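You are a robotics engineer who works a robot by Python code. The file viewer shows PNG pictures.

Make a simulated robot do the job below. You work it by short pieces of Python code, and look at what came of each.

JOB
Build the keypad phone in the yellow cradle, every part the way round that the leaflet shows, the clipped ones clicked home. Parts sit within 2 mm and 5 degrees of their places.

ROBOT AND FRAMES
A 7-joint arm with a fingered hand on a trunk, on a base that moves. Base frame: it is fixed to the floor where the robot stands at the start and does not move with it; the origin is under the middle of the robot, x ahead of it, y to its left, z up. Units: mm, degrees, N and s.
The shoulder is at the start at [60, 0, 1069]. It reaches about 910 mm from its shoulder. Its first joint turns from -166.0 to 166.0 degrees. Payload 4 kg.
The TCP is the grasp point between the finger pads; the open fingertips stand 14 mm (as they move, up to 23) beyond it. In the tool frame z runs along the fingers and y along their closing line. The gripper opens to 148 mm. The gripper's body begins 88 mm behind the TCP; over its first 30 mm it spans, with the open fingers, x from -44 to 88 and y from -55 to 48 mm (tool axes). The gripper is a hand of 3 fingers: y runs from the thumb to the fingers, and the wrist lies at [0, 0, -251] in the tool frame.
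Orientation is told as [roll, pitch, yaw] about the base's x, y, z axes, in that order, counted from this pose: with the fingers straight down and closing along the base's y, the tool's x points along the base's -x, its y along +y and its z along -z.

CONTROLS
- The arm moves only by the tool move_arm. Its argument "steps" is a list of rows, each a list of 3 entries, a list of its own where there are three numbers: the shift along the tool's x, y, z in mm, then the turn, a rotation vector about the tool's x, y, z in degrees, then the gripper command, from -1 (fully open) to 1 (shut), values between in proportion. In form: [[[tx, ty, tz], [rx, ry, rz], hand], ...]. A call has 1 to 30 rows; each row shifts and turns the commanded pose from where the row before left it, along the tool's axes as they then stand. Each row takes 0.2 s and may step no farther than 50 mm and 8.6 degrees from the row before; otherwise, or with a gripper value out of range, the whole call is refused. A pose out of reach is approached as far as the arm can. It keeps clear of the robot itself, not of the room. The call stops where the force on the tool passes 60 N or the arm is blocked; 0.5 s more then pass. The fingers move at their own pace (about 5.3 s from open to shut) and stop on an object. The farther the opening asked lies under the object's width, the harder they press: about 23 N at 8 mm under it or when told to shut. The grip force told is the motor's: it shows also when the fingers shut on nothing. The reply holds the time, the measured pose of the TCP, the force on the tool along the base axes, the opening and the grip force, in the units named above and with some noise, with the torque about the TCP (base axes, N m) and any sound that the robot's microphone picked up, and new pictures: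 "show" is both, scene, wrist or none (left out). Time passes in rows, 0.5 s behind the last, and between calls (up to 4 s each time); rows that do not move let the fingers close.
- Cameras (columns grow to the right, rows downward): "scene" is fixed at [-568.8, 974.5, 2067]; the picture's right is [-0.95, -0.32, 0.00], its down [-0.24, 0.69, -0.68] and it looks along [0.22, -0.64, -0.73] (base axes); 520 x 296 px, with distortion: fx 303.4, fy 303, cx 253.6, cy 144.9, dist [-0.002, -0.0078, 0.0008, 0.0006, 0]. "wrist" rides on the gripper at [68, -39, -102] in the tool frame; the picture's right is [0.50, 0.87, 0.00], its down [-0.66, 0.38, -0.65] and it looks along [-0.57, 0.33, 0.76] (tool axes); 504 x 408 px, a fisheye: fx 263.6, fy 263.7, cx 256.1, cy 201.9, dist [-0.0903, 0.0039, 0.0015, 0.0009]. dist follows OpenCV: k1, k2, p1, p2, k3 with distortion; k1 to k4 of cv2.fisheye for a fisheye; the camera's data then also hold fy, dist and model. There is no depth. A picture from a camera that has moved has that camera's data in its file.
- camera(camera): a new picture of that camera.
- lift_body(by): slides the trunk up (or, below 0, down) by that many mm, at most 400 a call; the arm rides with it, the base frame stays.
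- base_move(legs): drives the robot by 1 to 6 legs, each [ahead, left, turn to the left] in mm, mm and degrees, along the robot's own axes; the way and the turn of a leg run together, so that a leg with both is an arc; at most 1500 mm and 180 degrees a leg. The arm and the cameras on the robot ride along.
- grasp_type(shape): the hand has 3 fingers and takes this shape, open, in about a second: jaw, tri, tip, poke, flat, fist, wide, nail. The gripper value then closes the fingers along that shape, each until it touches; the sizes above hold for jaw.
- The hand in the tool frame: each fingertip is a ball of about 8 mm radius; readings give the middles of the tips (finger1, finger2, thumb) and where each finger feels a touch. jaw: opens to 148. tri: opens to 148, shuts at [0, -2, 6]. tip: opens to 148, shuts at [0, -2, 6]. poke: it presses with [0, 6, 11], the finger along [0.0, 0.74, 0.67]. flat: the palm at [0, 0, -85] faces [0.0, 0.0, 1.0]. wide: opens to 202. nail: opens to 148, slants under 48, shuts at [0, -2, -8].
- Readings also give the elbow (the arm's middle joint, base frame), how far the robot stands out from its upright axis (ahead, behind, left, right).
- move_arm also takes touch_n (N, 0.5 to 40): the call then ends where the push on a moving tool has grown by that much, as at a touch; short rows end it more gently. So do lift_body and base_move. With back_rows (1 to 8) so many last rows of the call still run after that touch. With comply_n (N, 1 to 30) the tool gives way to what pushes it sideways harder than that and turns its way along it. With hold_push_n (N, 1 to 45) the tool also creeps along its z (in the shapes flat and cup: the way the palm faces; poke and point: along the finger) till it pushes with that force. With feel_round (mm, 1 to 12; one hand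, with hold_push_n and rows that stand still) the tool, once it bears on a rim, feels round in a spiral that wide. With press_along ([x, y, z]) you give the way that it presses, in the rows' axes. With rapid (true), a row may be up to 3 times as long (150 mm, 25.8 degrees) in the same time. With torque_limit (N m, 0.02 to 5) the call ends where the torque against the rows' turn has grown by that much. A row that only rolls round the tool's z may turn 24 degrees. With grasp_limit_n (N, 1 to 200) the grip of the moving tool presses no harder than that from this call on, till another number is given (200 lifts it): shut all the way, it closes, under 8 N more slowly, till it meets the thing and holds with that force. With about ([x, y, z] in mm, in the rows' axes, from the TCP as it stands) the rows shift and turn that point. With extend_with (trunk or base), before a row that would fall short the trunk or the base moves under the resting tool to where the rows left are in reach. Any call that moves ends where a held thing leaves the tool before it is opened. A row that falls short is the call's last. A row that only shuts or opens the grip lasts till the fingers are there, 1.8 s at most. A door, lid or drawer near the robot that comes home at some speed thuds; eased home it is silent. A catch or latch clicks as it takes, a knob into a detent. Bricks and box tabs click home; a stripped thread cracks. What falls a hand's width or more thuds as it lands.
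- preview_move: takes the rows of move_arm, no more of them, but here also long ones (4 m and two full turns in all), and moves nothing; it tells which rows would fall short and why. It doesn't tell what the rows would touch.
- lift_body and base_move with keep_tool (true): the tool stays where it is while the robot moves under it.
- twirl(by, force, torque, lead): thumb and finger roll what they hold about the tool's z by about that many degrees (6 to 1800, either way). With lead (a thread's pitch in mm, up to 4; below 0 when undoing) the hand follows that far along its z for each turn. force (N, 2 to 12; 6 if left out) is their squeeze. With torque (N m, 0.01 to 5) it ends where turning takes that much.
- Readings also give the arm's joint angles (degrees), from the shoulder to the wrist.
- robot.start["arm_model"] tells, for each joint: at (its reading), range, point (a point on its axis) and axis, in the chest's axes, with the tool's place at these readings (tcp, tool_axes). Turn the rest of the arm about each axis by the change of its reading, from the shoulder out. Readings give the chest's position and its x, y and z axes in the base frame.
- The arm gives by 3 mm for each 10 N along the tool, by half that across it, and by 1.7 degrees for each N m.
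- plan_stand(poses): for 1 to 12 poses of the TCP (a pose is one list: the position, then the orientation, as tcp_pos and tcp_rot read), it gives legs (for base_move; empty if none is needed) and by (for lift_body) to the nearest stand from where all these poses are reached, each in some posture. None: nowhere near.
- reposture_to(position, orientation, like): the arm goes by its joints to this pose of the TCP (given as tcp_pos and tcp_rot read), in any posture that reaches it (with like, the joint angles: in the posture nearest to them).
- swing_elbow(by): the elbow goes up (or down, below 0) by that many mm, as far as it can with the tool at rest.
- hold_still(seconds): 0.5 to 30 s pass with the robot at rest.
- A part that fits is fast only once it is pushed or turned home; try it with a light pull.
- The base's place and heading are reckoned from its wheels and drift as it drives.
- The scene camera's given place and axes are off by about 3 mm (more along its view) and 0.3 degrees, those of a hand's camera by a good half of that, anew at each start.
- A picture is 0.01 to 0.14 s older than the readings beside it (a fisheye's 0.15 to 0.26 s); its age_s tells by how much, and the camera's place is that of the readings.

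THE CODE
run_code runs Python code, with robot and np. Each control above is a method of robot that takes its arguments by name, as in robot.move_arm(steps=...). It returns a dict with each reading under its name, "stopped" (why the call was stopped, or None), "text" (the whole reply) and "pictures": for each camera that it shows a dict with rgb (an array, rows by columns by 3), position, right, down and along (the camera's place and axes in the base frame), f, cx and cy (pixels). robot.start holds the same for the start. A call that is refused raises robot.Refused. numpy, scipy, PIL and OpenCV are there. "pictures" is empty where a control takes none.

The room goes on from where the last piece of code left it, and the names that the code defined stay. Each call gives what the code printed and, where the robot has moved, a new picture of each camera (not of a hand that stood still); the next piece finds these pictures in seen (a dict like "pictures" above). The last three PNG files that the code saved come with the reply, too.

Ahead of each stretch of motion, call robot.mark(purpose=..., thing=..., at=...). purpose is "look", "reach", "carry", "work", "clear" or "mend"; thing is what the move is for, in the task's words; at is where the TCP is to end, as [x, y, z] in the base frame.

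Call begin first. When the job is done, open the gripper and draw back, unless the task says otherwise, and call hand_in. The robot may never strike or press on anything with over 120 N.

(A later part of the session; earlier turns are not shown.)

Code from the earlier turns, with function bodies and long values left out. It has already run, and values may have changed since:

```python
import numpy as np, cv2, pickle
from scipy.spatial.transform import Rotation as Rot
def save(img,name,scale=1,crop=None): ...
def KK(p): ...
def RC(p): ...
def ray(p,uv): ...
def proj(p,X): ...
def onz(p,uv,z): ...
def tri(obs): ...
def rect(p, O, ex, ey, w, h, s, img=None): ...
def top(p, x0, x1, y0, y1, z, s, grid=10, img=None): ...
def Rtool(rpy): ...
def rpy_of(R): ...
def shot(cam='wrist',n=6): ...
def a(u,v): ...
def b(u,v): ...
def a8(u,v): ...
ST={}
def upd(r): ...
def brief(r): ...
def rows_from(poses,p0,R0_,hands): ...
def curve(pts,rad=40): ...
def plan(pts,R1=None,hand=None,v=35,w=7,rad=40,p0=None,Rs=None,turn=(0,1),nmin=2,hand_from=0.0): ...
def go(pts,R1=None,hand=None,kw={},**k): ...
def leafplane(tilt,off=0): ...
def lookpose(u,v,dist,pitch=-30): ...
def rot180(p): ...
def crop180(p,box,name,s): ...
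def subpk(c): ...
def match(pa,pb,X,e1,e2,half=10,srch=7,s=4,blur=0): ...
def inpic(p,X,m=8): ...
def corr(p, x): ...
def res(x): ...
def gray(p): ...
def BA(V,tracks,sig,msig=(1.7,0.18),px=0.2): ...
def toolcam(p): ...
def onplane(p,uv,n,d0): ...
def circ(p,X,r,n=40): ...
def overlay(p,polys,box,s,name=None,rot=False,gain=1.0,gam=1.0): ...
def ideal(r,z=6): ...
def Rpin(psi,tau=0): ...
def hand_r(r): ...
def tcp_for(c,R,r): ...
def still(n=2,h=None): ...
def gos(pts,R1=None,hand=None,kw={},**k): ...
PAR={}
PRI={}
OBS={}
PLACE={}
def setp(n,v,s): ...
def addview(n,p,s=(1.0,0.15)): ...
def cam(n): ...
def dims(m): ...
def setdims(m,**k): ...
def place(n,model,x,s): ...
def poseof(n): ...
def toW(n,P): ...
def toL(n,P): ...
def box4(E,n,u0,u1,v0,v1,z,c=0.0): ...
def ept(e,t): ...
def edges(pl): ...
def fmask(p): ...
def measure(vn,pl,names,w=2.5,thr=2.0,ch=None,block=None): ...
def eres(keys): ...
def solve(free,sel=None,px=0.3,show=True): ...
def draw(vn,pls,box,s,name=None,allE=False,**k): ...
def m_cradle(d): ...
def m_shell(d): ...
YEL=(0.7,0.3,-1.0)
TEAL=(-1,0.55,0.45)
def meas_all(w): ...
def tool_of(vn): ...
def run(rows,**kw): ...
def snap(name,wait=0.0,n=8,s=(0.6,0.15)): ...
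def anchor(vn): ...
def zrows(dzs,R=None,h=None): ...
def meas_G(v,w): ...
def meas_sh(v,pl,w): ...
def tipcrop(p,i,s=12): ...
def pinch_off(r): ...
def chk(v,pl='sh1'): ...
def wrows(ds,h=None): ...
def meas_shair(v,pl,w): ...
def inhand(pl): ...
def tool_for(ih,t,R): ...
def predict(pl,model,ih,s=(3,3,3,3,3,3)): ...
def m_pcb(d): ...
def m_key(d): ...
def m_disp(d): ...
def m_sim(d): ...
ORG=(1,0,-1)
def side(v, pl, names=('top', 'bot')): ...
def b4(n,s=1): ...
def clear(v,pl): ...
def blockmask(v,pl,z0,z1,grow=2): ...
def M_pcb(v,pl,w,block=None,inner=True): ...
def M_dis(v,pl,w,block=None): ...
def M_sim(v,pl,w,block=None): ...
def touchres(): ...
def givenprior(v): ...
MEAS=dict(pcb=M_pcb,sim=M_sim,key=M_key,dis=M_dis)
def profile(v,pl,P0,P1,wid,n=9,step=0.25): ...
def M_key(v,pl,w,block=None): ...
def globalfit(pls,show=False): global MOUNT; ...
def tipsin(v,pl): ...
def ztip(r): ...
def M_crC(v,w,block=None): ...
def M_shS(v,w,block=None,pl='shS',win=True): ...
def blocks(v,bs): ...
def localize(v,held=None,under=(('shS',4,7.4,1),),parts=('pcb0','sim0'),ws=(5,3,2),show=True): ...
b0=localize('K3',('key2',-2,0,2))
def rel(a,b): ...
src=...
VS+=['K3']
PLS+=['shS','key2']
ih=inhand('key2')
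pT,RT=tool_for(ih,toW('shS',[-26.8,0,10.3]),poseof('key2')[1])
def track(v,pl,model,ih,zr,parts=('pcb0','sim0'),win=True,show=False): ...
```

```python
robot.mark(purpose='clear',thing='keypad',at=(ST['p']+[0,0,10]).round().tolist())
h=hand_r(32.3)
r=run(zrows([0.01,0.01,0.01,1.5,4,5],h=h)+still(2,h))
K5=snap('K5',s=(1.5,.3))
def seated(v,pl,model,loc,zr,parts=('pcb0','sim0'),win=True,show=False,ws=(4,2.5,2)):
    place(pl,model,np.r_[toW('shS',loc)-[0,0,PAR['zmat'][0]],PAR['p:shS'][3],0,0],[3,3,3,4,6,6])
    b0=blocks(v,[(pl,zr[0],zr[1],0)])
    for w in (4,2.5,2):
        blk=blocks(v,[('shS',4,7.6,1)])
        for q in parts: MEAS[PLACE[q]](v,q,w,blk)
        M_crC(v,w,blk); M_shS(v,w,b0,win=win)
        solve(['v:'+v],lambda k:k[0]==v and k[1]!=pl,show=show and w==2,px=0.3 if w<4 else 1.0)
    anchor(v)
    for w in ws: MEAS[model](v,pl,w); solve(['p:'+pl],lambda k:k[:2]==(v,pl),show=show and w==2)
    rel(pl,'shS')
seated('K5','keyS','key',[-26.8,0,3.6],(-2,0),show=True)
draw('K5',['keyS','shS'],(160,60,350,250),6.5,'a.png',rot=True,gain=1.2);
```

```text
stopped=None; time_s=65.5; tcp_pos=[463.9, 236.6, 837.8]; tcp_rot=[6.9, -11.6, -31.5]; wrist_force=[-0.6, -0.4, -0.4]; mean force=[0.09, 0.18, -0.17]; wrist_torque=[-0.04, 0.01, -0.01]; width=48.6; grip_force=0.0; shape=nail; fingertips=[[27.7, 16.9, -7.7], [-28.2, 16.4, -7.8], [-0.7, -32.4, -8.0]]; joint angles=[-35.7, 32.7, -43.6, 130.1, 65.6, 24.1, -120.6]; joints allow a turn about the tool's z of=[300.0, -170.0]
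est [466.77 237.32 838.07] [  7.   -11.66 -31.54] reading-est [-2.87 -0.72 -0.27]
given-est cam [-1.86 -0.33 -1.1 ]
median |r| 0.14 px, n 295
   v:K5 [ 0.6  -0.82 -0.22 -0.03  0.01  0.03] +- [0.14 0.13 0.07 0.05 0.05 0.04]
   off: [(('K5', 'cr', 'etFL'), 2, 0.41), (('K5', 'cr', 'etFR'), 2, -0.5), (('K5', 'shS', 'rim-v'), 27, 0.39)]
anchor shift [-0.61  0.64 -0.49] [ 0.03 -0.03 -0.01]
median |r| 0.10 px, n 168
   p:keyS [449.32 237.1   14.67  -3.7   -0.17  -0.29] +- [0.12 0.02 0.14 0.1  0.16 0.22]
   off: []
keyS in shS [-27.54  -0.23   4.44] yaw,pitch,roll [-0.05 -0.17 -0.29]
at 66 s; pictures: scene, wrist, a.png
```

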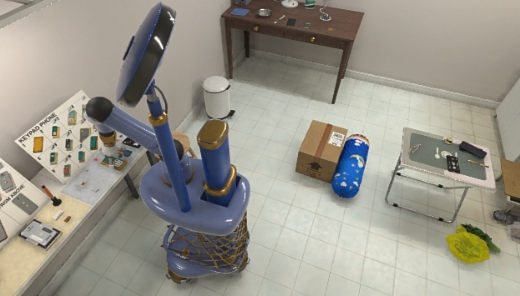

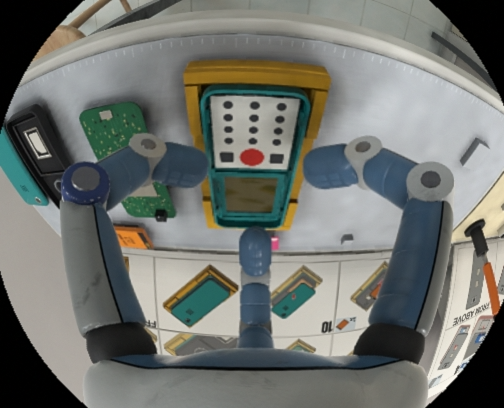

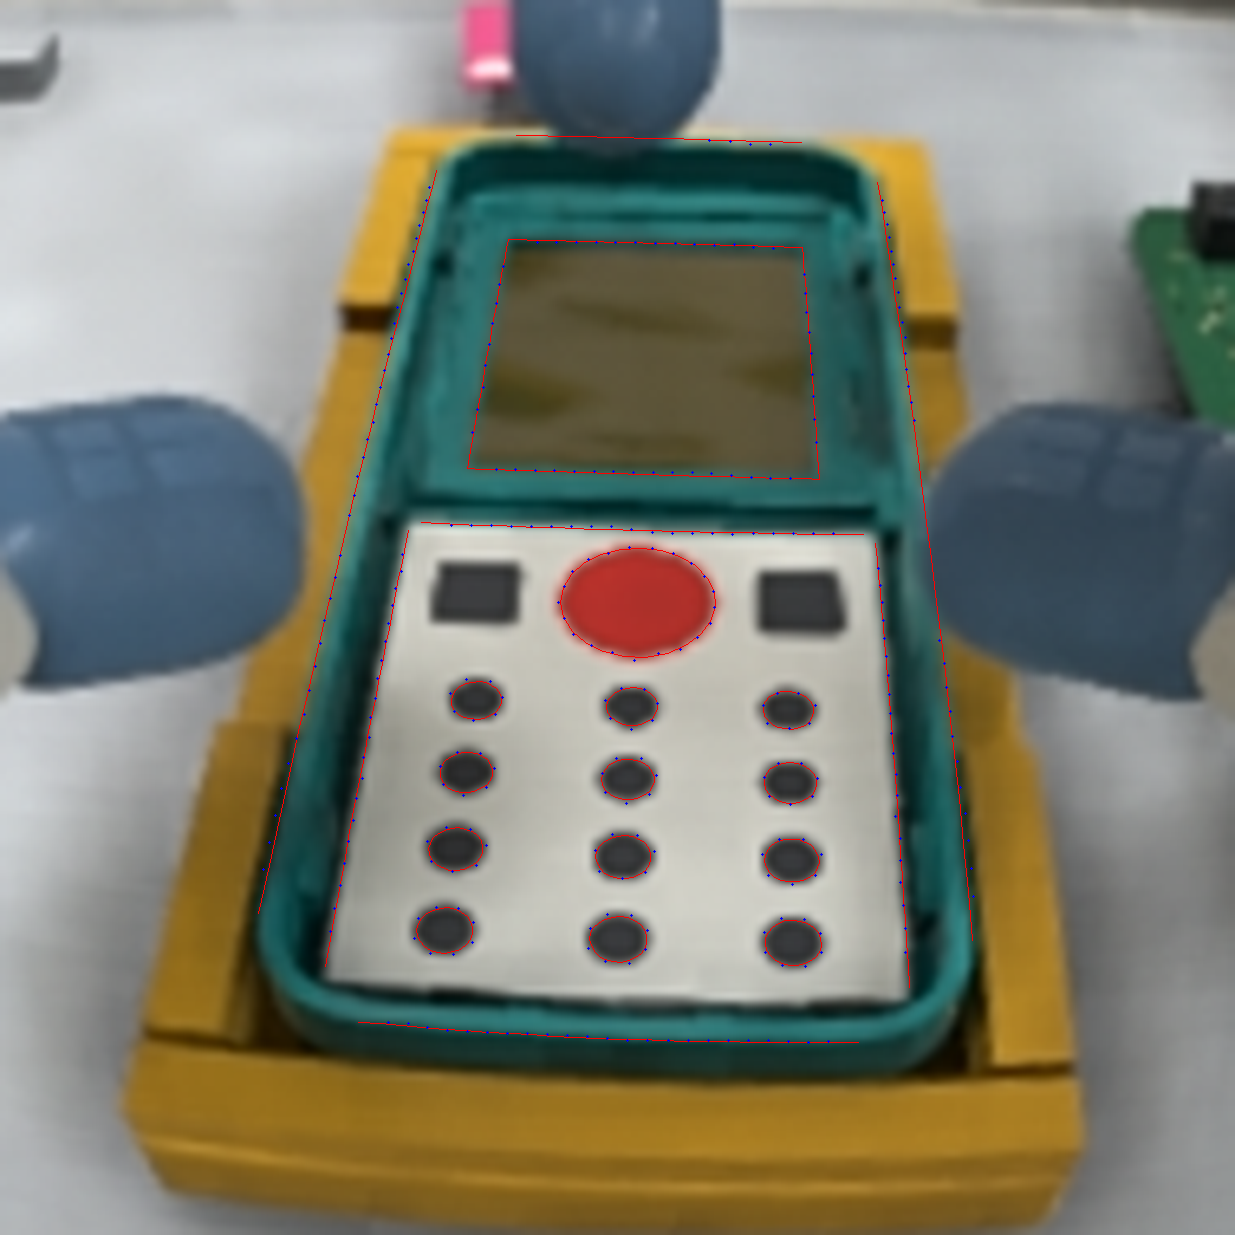

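```python
def ztip(r): return float(np.interp(r,[8,25,30,32,34,37,41.7,45,82],[-8,-8.5,-7.7,-6.8,-4.6,-2.0,3,6,6]))
Rg=Rpin(PAR['p:dis0'][3],14)
pG=tcp_for(toW('dis0',[0.5,0,5.2]),Rg,29.2); print(pG)
robot.mark(purpose='reach',thing='display',at=pG.round().tolist())
gos([ST['p']+[10,25,12],pG+[-8,-18,30],pG+[0,0,11]],Rg,rad=30)
D1=snap('D1',s=(1.5,.25))
def M_dis(v,pl,w,block=None):
    clear(v,pl); measure(v,pl,b4('or'),w,ch=ORG,thr=10,block=block); measure(v,pl,b4('ch',-1),min(w,2),thr=8,block=block); measure(v,pl,b4('top'),w,thr=4,block=block)
    for e in side(v,pl):
        if e[0][:3]=='bot': OBS.pop((v,pl,'top'+e[0][3:],0),None)
MEAS['dis']=M_dis
for w in(5,3,2): M_dis('D1','dis0',w); M_sim('D1','sim0',w); solve(['v:D1'],lambda k:k[0]=='D1',show=w==2,px=.3 if w<4 else 1)
draw('D1',['dis0','sim0'],(130,40,380,260),5.5,'a.png',rot=True);
def topL(v,pl,u0,u1,v0,v1,z,s,grid=5,gain=1.0,gam=1.0):
    t,R=poseof(pl); q=dict(cam(v)); q['position']=R.T@(q['position']-t)
    for k in('right','down','along'): q[k]=R.T@q[k]
    return top(q,u0,u1,v0,v1,z,s,grid,img=255*np.clip(np.asarray(q['rgb'])*gain/255,0,1)**gam)
save(np.hstack([topL(v,p,-10,58,-26,26,3.0,9,5,1.8) for v,p in(('G9','sh2'),('C2','shC'),('K5','shS'))]),'b.png')
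```

```text
[565.79932343 407.41529074 815.2091049 ]
stopped=None; time_s=68.0; tcp_pos=[563.1, 406.3, 824.5]; tcp_rot=[7.0, -12.0, -26.0]; wrist_force=[0.0, -0.2, 0.5]; mean force=[0.4, 0.1, 0.24]; wrist_torque=[0.0, 0.0, -0.01]; width=48.6; grip_force=0.0; shape=nail; fingertips=[[27.7, 16.9, -7.7], [-28.2, 16.4, -7.8], [-0.7, -32.4, -8.0]]; joint angles=[-52.7, 50.3, -46.4, 103.1, 57.0, 36.1, -89.1]; joints allow a turn about the tool's z of=[270.0, -170.0]
est [565.8  407.42 826.21] [  7.11 -12.09 -25.73] reading-est [-2.7  -1.12 -1.71]
given-est cam [-0.07 -0.08  0.11]
median |r| 0.14 px, n 113
   v:D1 [ 0.12 -0.57 -0.32  0.08 -0.18  0.12] +- [0.14 0.3  0.16 0.14 0.07 0.04]
   off: [(('D1', 'dis0', 'ch+u'), 7, 0.54)]
at 68 s; pictures: scene, wrist, a.png, b.png
```

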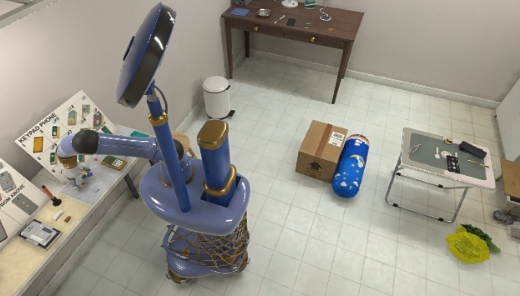

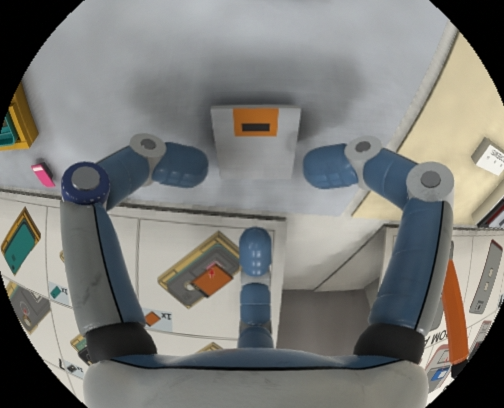

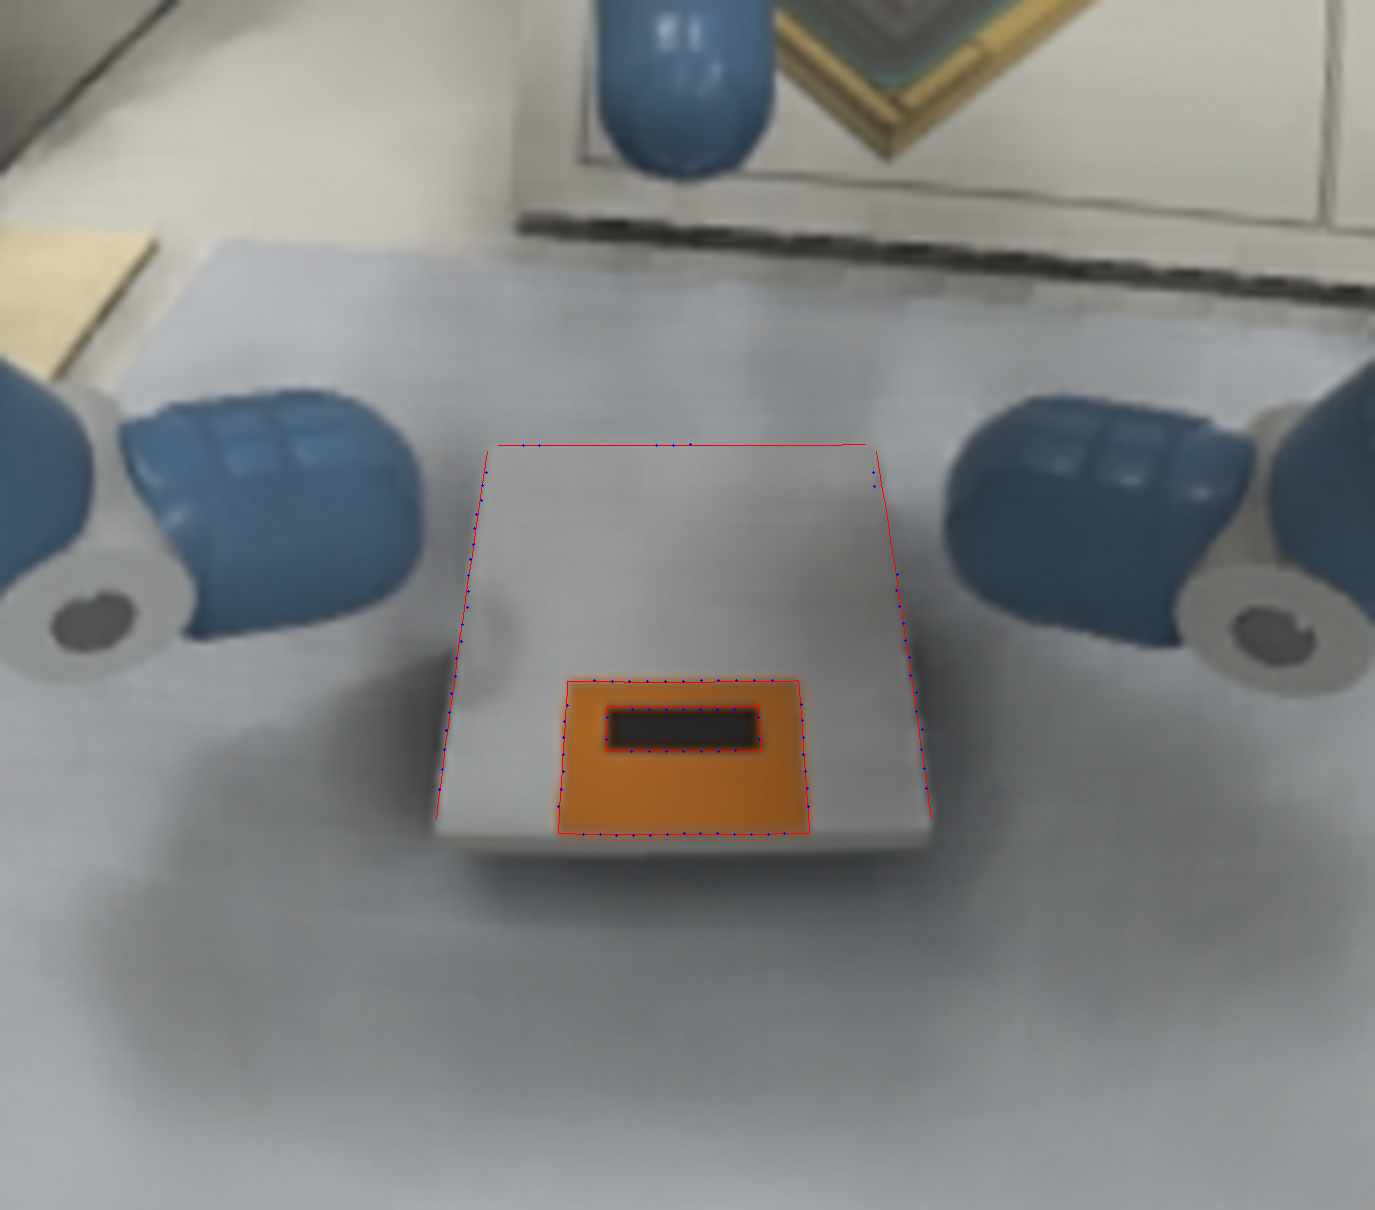

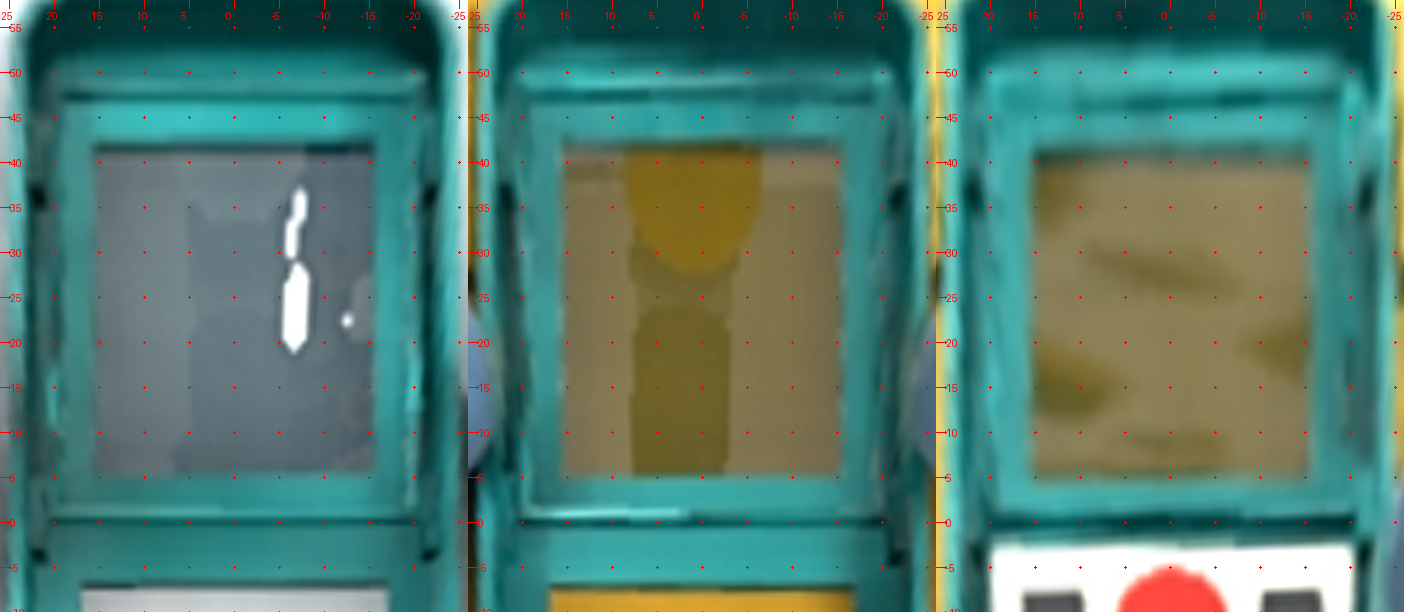

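```python
anchor('D1')
Rg=Rpin(PAR['p:dis0'][3],14)
pG=tcp_for(toW('dis0',[0.5,0,4.8]),Rg,29.2); print(pG-ST['p'])
h=hand_r(26.5)
r=run(plan([pG],Rg,v=5)+still(1)+still(5,h),grasp_limit_n=3.5)
D2=snap('D2',s=(0.6,.15))
place('dis1','dis',PAR['p:dis0'],[3,3,3,4,8,4])
for w in(4,2.5,2): M_dis('D2','dis1',w); M_sim('D2','sim0',w); solve(['v:D2','p:dis1'],lambda k:k[0]=='D2',show=w==2)
tipsin('D2','dis1')
draw('D2',['dis1'],(130,40,380,260),4,'a.png',rot=True);
```

```text
anchor shift [-0.68 -0.34 -0.43] [-0.02  0.08 -0.22]
[  0.6803085    0.3386861  -10.97392739]
stopped=None; time_s=70.4; tcp_pos=[563.9, 406.3, 813.7]; tcp_rot=[7.0, -12.0, -25.5]; wrist_force=[0.4, -0.4, 1.2]; mean force=[0.09, -0.09, 0.17]; wrist_torque=[-0.01, -0.01, 0.02]; width=39.1; grip_force=3.2; shape=nail; fingertips=[[24.7, 16.3, -7.7], [-22.0, 12.8, -8.5], [-0.2, -27.7, -6.6]]; touch=[[23.6, 9.8, -0.6], None, [4.9, -22.3, -0.1]]; joint angles=[-51.4, 51.1, -44.8, 103.0, 57.9, 34.9, -90.6]; joints allow a turn about the tool's z of=[270.0, -170.0]
est [565.8  407.42 814.81] [  7.11 -12.09 -25.73] reading-est [-1.9  -1.12 -1.11]
given-est cam [-1.27 -3.08  0.41]
median |r| 0.11 px, n 110
   v:D2 [-0.33  0.48 -0.04 -0.01 -0.03 -0.05] +- [0.51 0.4  0.47 0.13 0.11 0.13]
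   p:dis1 [550.12 407.11  10.82   3.43  -0.11  -1.28] +- [0.47 0.44 0.42 0.21 0.19 0.34]
   off: [(('D2', 'dis1', 'ch+u'), 7, 0.35)]
tips [[0.5, 24.9, 5.3], [38.6, -0.6, 14.8], [1.8, -25.6, 3.0]] touch [[0.2, 18.9, -2.3], None, [1.5, -18.2, -3.5]]
at 70 s; pictures: scene, wrist, a.png
```

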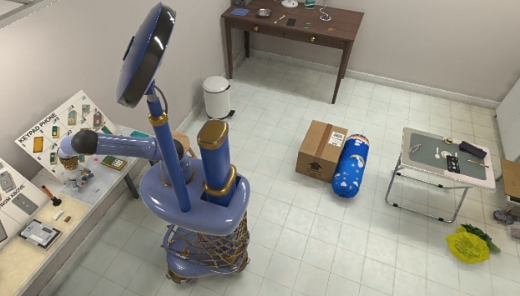

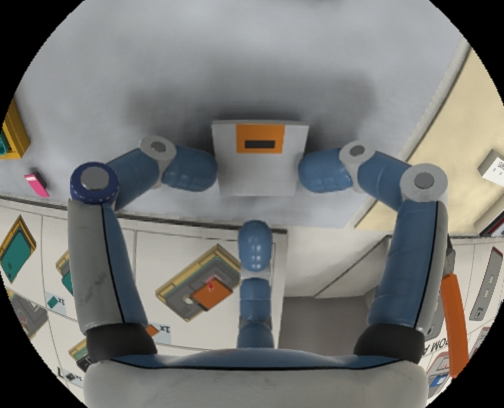

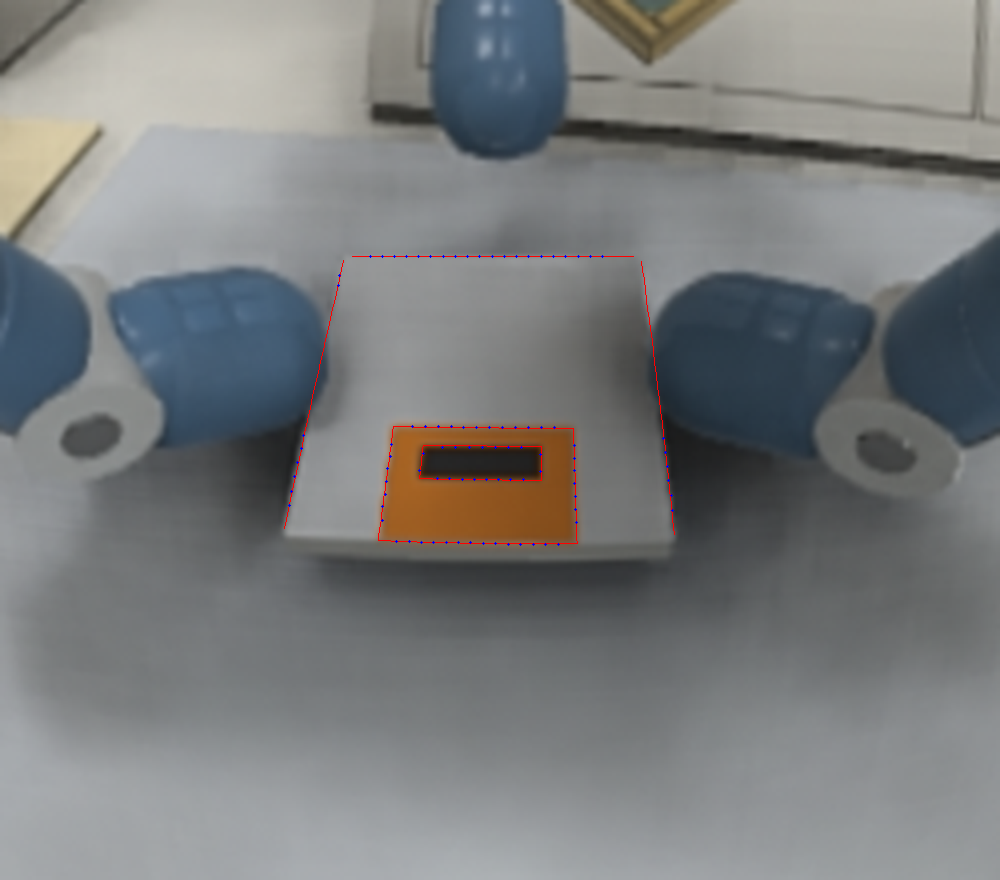

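```python
anchor('D2'); ih=inhand('dis1')
pT,RT=tool_for(ih,toW('shS',[24.9,0,17]),poseof('shS')[1])
robot.mark(purpose='carry',thing='display',at=(pT-[0,0,4.5]).round().tolist())
p1=ST['p']+[0,0,9]
rows=zrows([3,6])+plan([p1+[-5,-10,24],pT+[5,15,14],pT],RT,p0=p1,v=28,rad=25); rows+=still(3)
r=run(rows)
D3=snap('D3',s=(1.5,.3))
MEAS['keyS']=M_key
track('D3','dis2','dis',ih,(-2.7,0),win=False,show=True)
for w in(3,2): M_key('D3','keyS',w,blocks('D3',[('dis2',-2.7,0,2)])); solve(['p:keyS'],lambda k:k[:2]==('D3','keyS'),show=w==2)
rel('keyS','shS')
draw('D3',['dis2','keyS','shS','cr','pcb0'],(60,0,380,250),4.5,'a.png',rot=True);
```

```text
anchor shift [ 0.3  -0.37  0.44] [-0.06 -0.02  0.01]
stopped=None; time_s=73.5; tcp_pos=[516.8, 230.3, 829.1]; tcp_rot=[7.9, -11.6, -32.8]; wrist_force=[-0.6, 0.4, 0.2]; mean force=[-0.08, -0.4, -0.19]; wrist_torque=[0.03, 0.01, -0.01]; width=39.6; grip_force=3.5; shape=nail; fingertips=[[24.7, 16.3, -7.7], [-22.0, 12.8, -8.5], [-0.2, -27.7, -6.6]]; touch=[[24.4, 10.0, 0.1], None, [5.2, -23.0, -0.3]]; joint angles=[-32.0, 39.8, -42.8, 119.4, 64.3, 29.5, -115.9]; joints allow a turn about the tool's z of=[290.0, -170.0]
est [517.51 231.95 831.6 ] [  8.15 -11.41 -33.01] reading-est [-0.71 -1.65 -2.5 ]
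given-est cam [-0.79 -0.24 -2.17]
median |r| 0.17 px, n 332
   v:D3 [ 0.1  -0.48  1.9  -0.02  0.06 -0.28] +- [0.08 0.09 0.06 0.04 0.03 0.03]
   off: [(('D3', 'pcb0', 'sh+v'), 8, 0.42), (('D3', 'sim0', 'wh-u'), 4, 0.83), (('D3', 'cr', 'midR'), 25, 0.36)]
anchor shift [ 1.31  0.19 -1.45] [-0.19 -0.02  0.21]
median |r| 0.17 px, n 95
   p:dis2 [502.61 234.16  26.13  -2.72  -0.18   0.7 ] +- [0.12 0.03 0.12 0.12 0.13 0.33]
   off: [(('D3', 'dis2', 'ch-v'), 2, -0.41)]
dis2 in shS [25.83  0.23 15.9 ] yaw,pitch,roll [ 0.93 -0.18  0.7 ]
tips [[26.6, 25.1, 20.7], [64.8, -0.2, 30.4], [28.0, -25.4, 18.7]] touch [[25.9, 19.7, 12.4], None, [27.1, -18.5, 12.1]]
median |r| 0.07 px, n 211
   p:keyS [449.53 237.1   14.34  -3.61  -0.38  -0.19] +- [0.04 0.02 0.1  0.08 0.22 0.32]
   off: []
keyS in shS [-27.33  -0.22   4.11] yaw,pitch,roll [ 0.04 -0.38 -0.19]
at 74 s; pictures: scene, wrist, a.png
```

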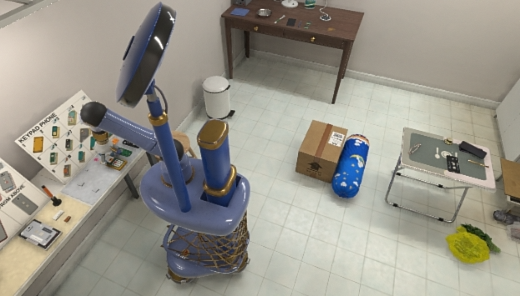

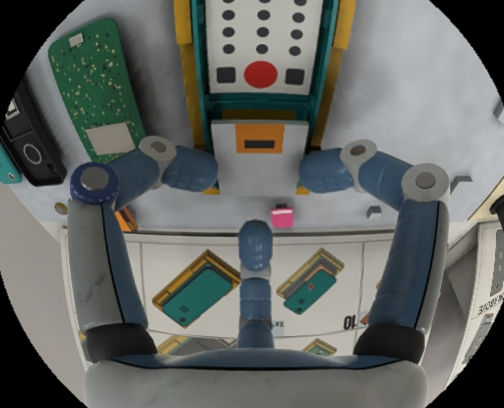

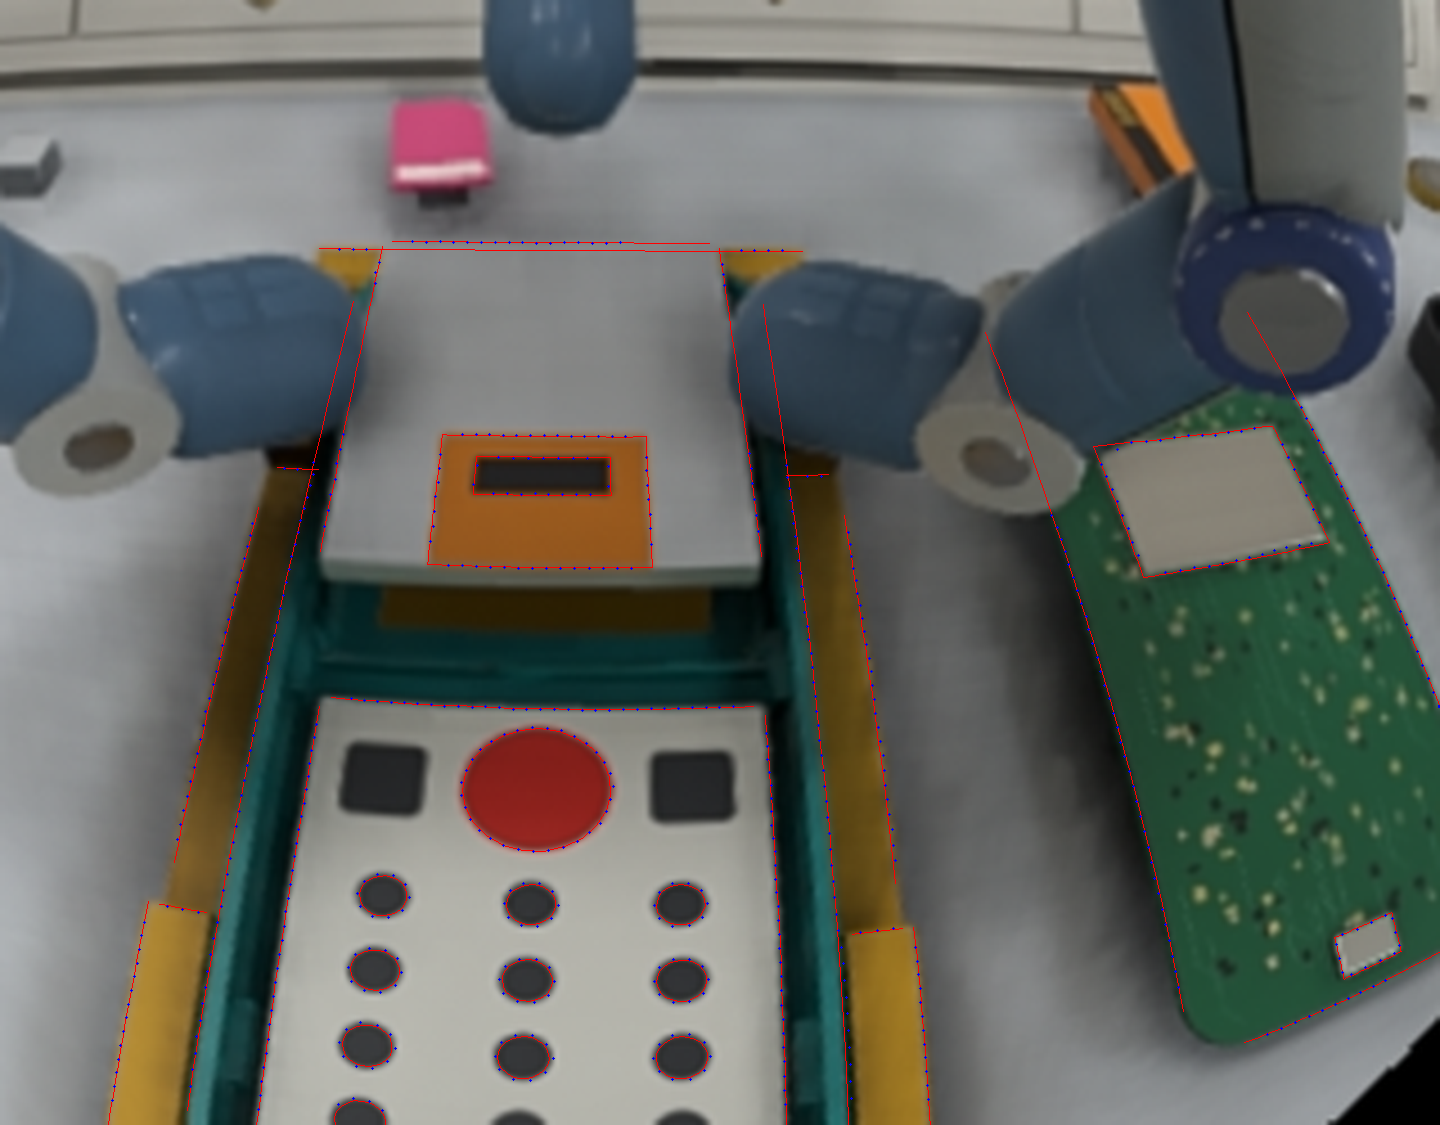

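```python
ih=inhand('dis2')
Rd=poseof('shS')[1]@Rot.from_euler('ZYX',[0,0,0.5],degrees=True).as_matrix()
pT,RT=tool_for(ih,toW('shS',[25.1,0,13.5]),Rd); print(pT-ST['p'])
r=run(plan([pT],RT,v=1.5)+still(3))
D4=snap('D4',s=(1.5,.3))
track('D4','dis3','dis',ih,(-2.7,0),parts=('pcb0','sim0'),win=False,show=True)
M_key('D4','keyS',2,blocks('D4',[('dis3',-2.7,0,2)]))
for v in('K5','D1','D3','D4'): givenprior(v); VS.append(v)
PLS+=['keyS','dis2','dis3']; globalfit(PLS)
rel('dis3','shS'); rel('keyS','shS')
```

```text
[-0.7739646  -0.44717201 -2.44871837]
stopped=None; time_s=74.6; tcp_pos=[515.0, 228.3, 828.7]; tcp_rot=[7.5, -11.2, -33.5]; wrist_force=[-0.1, 0.0, 0.0]; mean force=[-0.3, -0.6, -0.27]; wrist_torque=[-0.01, -0.02, -0.04]; width=39.6; grip_force=3.4; shape=nail; fingertips=[[24.7, 16.3, -7.7], [-22.0, 12.8, -8.5], [-0.2, -27.7, -6.6]]; touch=[[23.3, 10.0, 0.2], None, [5.2, -23.2, 0.0]]; joint angles=[-32.4, 40.1, -43.4, 119.2, 63.6, 29.9, -114.4]; joints allow a turn about the tool's z of=[290.0, -170.0]
est [518.05 231.69 827.7 ] [  7.73 -11.47 -33.64] reading-est [-3.05 -3.39  1.  ]
given-est cam [-0.1  -2.66  2.04]
median |r| 0.17 px, n 326
   v:D4 [-1.09  1.35 -1.31  0.25  0.05 -0.03] +- [0.08 0.08 0.05 0.04 0.03 0.03]
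   off: [(('D4', 'pcb0', 'sh-u'), 11, -0.57), (('D4', 'pcb0', 'sh+v'), 7, 0.42), (('D4', 'sim0', 'wh-u'), 4, 0.57), (('D4', 'cr', 'midR'), 25, 0.39), (('D4', 'cr', 'ebFL'), 2, 0.48)]
anchor shift [-0.68 -0.97  1.42] [0.02 0.25 0.06]
median |r| 0.18 px, n 97
   p:dis3 [501.19 232.96  25.17  -3.7    0.42   0.46] +- [0.12 0.04 0.12 0.14 0.13 0.31]
   off: [(('D4', 'dis3', 'ch-v'), 2, -0.41)]
dis3 in shS [24.49 -1.06 14.94] yaw,pitch,roll [-0.05  0.42  0.46]
tips [[25.7, 23.9, 19.7], [63.5, -2.0, 29.2], [26.3, -26.6, 17.8]] touch [[25.7, 17.9, 11.5], None, [25.4, -20.0, 10.9]]
mount [ 0.46  0.07  1.58  0.05  0.07 -0.07] zmat [804.1]
dis {'A': 22.7, 'B': 18.81, 't': 2.7, 'o1': -7.24, 'ow': 9.39, 'c0': -14.56, 'c1': -10.06, 'cw': 6.02}
sim {'A': 12.48, 'B': 7.53, 't': 0.57, 'w0': -10.54, 'w1': -7.28, 'ww': 6.6}
sh {'A': 55.82, 'B': 23.92, 'h': 7.59, 't': 1.61, 'f': 1.7, 'k0': -47.7, 'k1': -5.92, 'kw': 17.46, 'w0': 5.97, 'w1': 43.57, 'ww': 15.86}
key {'A': 23.07, 'B': 19.7, 't': 1.9, 'ru': 14.72, 'rr': 6.26, 'd0': -18.24, 'du': 7.19, 'dv': 11.89, 'dr': 1.99}
pcb {'A': 53.56, 'B': 21.7, 't': 0.99, 's0': 3.72, 's1': 23.8, 'sw': 13.95, 'sz': 1.03, 'u0': -51.28, 'u1': -46.19, 'uw': 4.04}
cr {'A': 62.88, 'B': 31.25, 'a': 56.3, 'b': 24.43, 'g': 27.78, 'h1': 10.2, 'h2': 14.23, 'c': 1.13}
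cr [476.85 235.88   0.    -3.62  -0.     0.  ]
sh0 [518.45 315.1    0.   178.74  -0.    -0.  ]
sh2 [516.74 314.2   -0.   178.48  -0.    -0.  ]
sh5 [479.69 235.29  18.54  -3.54   0.13   0.  ]
shC [476.9  235.55  10.32  -3.62   0.52  -0.44]
pcb0 [479.18 156.84   8.37  -2.27   0.    -0.  ]
key0 [461.3  408.68  11.3  -11.52   0.     0.  ]
dis0 [549.26 406.01  10.25   5.02  -0.     0.  ]
sim0 [576.94 249.47   8.17   4.33  -0.     0.  ]
shS [476.92 235.69  10.19  -3.61   0.     0.  ]
key2 [449.87 237.98  21.85  -3.61   0.46   0.22]
keyS [449.58 237.2   14.4   -3.65  -0.31  -0.18]
dis2 [502.66 234.26  26.1   -2.73  -0.19   0.72]
dis3 [501.27 233.06  25.15  -3.7    0.44   0.49]
dis3 in shS [24.46 -1.09 14.96] yaw,pitch,roll [-0.1   0.44  0.49]
keyS in shS [-27.39  -0.21   4.21] yaw,pitch,roll [-0.04 -0.31 -0.18]
at 75 s; pictures: scene, wrist
```

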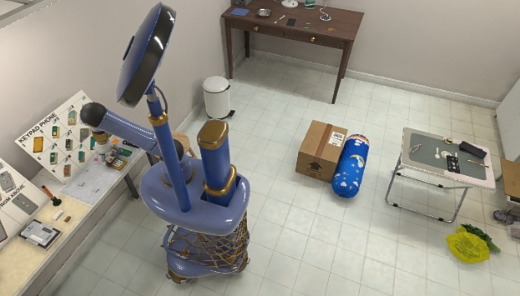

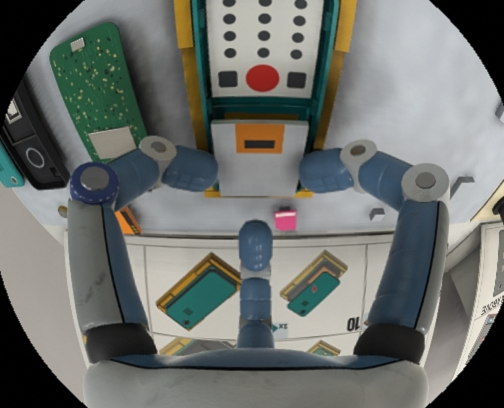

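```python
def trim(pl,loc,yaw=None,n=2,gain=1.0):
    ih=inhand(pl); t,R=poseof(pl)
    if yaw is not None:
        e=Rot.from_matrix(poseof('shS')[1].T@R).as_euler('ZYX',degrees=True); R=Rot.from_euler('z',yaw-e[0],degrees=True).as_matrix()@R
    pT,RT=tool_for(ih,t+gain*(toW('shS',loc)-t),R); print('trim',(pT-ST['p']).round(2))
    run(plan([pT],RT,v=2.0,nmin=n)+still(2)); return ih
anchor('D4')
ih=trim('dis3',[25.0,0,14.0])
D5=snap('D5',s=(1.5,.3))
track('D5','dis4','dis',ih,(-2.7,0),win=False)
```

```text
anchor shift [-0.09  0.06 -0.04] [ 0.03  0.05 -0.02]
trim [ 0.6   1.05 -0.96]
stopped=None; time_s=75.5; tcp_pos=[517.2, 229.9, 828.0]; tcp_rot=[7.5, -11.1, -33.5]; wrist_force=[0.0, 0.6, 0.0]; mean force=[-0.26, 0.1, 0.03]; wrist_torque=[0.03, 0.0, -0.02]; width=39.6; grip_force=3.9; shape=nail; fingertips=[[24.7, 16.3, -7.7], [-22.0, 12.8, -8.5], [-0.2, -27.7, -6.6]]; touch=[[24.3, 9.9, 0.2], None, [5.2, -23.4, -0.1]]; joint angles=[-32.5, 40.3, -43.2, 119.1, 63.7, 29.7, -114.3]; joints allow a turn about the tool's z of=[290.0, -170.0]
est [517.88 231.83 828.13] [  7.6  -11.2  -33.57] reading-est [-0.68 -1.93 -0.13]
given-est cam [-0.45 -1.15  0.19]
anchor shift [0.03 0.55 0.4 ] [ 0.   -0.05  0.05]
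dis4 in shS [24.92  0.54 14.46] yaw,pitch,roll [-0.01  0.42  0.46]
tips [[26.0, 25.4, 19.0], [63.9, -0.5, 28.5], [26.7, -25.1, 17.1]] touch [[25.2, 19.8, 10.6], None, [25.6, -18.6, 10.3]]
at 76 s; pictures: scene, wrist
```

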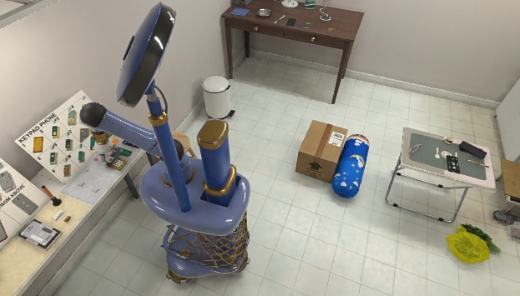

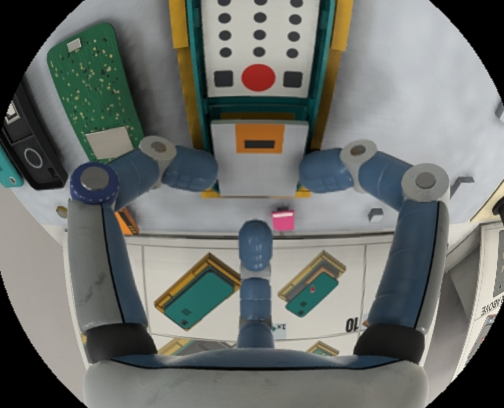

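```python
ih=trim('dis4',[25.0,0.15,13.9])
D6=snap('D6',s=(1.5,.3))
track('D6','dis4','dis',ih,(-2.7,0),win=False)
```

```text
trim [ 0.05 -0.39 -0.56]
stopped=None; time_s=76.4; tcp_pos=[516.7, 231.2, 825.2]; tcp_rot=[7.4, -11.0, -33.7]; wrist_force=[-0.2, -0.3, -0.2]; mean force=[0.07, -0.22, -0.17]; wrist_torque=[0.01, 0.01, 0.0]; width=39.6; grip_force=3.6; shape=nail; fingertips=[[24.7, 16.3, -7.7], [-22.0, 12.8, -8.5], [-0.2, -27.7, -6.6]]; touch=[[24.8, 10.1, 0.1], None, [4.6, -22.9, 0.9]]; joint angles=[-32.3, 40.4, -43.0, 119.1, 64.0, 29.6, -114.4]; joints allow a turn about the tool's z of=[290.0, -170.0]
est [517.97 231.99 827.97] [  7.63 -11.24 -33.53] reading-est [-1.27 -0.79 -2.77]
given-est cam [-1.57 -1.33 -0.37]
anchor shift [ 0.    0.38 -0.26] [ 0.    0.08 -0.04]
dis4 in shS [24.99  0.52 13.75] yaw,pitch,roll [-0.07  0.14  0.65]
tips [[26.1, 25.4, 18.2], [64.0, -0.5, 27.6], [26.7, -25.1, 16.3]] touch [[24.9, 20.2, 9.8], None, [26.6, -18.4, 8.7]]
at 76 s; pictures: scene, wrist
```

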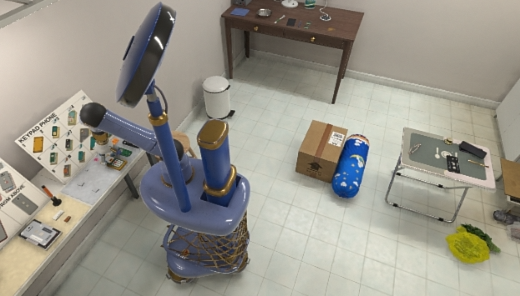

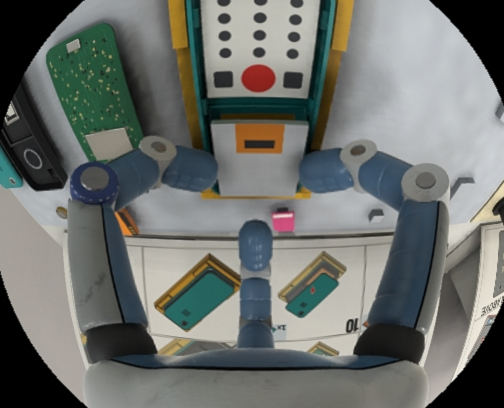

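```python
robot.mark(purpose='clear',thing='display',at=(ST['p']+[0,0,10]).round().tolist())
h=hand_r(31.8)
r=run(zrows([0,0,0,1.5,4,5],h=h)+still(2,h))
D7=snap('D7',s=(1.5,.3))
seated('D7','disS','dis',[24.9,0,4.5],(-2.7,0),parts=('pcb0','sim0'),win=False,show=True)
draw('D7',['disS','shS'],(160,30,350,220),6.5,'a.png',rot=True,gain=1.3);
```

```text
stopped=None; time_s=78.8; tcp_pos=[514.9, 228.1, 837.8]; tcp_rot=[7.5, -11.1, -33.6]; wrist_force=[-0.4, -0.8, 0.3]; mean force=[-0.13, 0.18, -0.15]; wrist_torque=[0.04, -0.02, -0.02]; width=48.3; grip_force=0.0; shape=nail; fingertips=[[28.4, 16.0, -7.8], [-26.6, 15.7, -10.2], [0.4, -30.7, -7.1]]; joint angles=[-33.5, 39.1, -44.7, 119.1, 61.5, 30.8, -112.4]; joints allow a turn about the tool's z of=[290.0, -170.0]
est [517.97 232.37 838.21] [  7.58 -11.17 -33.56] reading-est [-3.07 -4.27 -0.41]
given-est cam [-0.89 -2.77  0.45]
median |r| 0.17 px, n 367
   v:D7 [-0.98  0.37 -0.61 -0.01 -0.    0.01] +- [0.1  0.11 0.06 0.04 0.04 0.04]
   off: [(('D7', 'cr', 'midR'), 23, 0.39), (('D7', 'cr', 'etFL'), 2, 0.51), (('D7', 'shS', 'rim+u'), 16, 0.51)]
anchor shift [-0.31 -0.98  0.65] [ 0.01 -0.01 -0.01]
median |r| 0.13 px, n 113
   p:disS [502.47 233.76  16.23  -5.29  -2.75   0.24] +- [0.14 0.04 0.17 0.14 0.2  0.41]
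   off: [(('D7', 'disS', 'ch-u'), 6, -0.39)]
disS in shS [25.62 -0.32  6.04] yaw,pitch,roll [-1.68 -2.75  0.24]
at 79 s; pictures: scene, wrist, a.png
```

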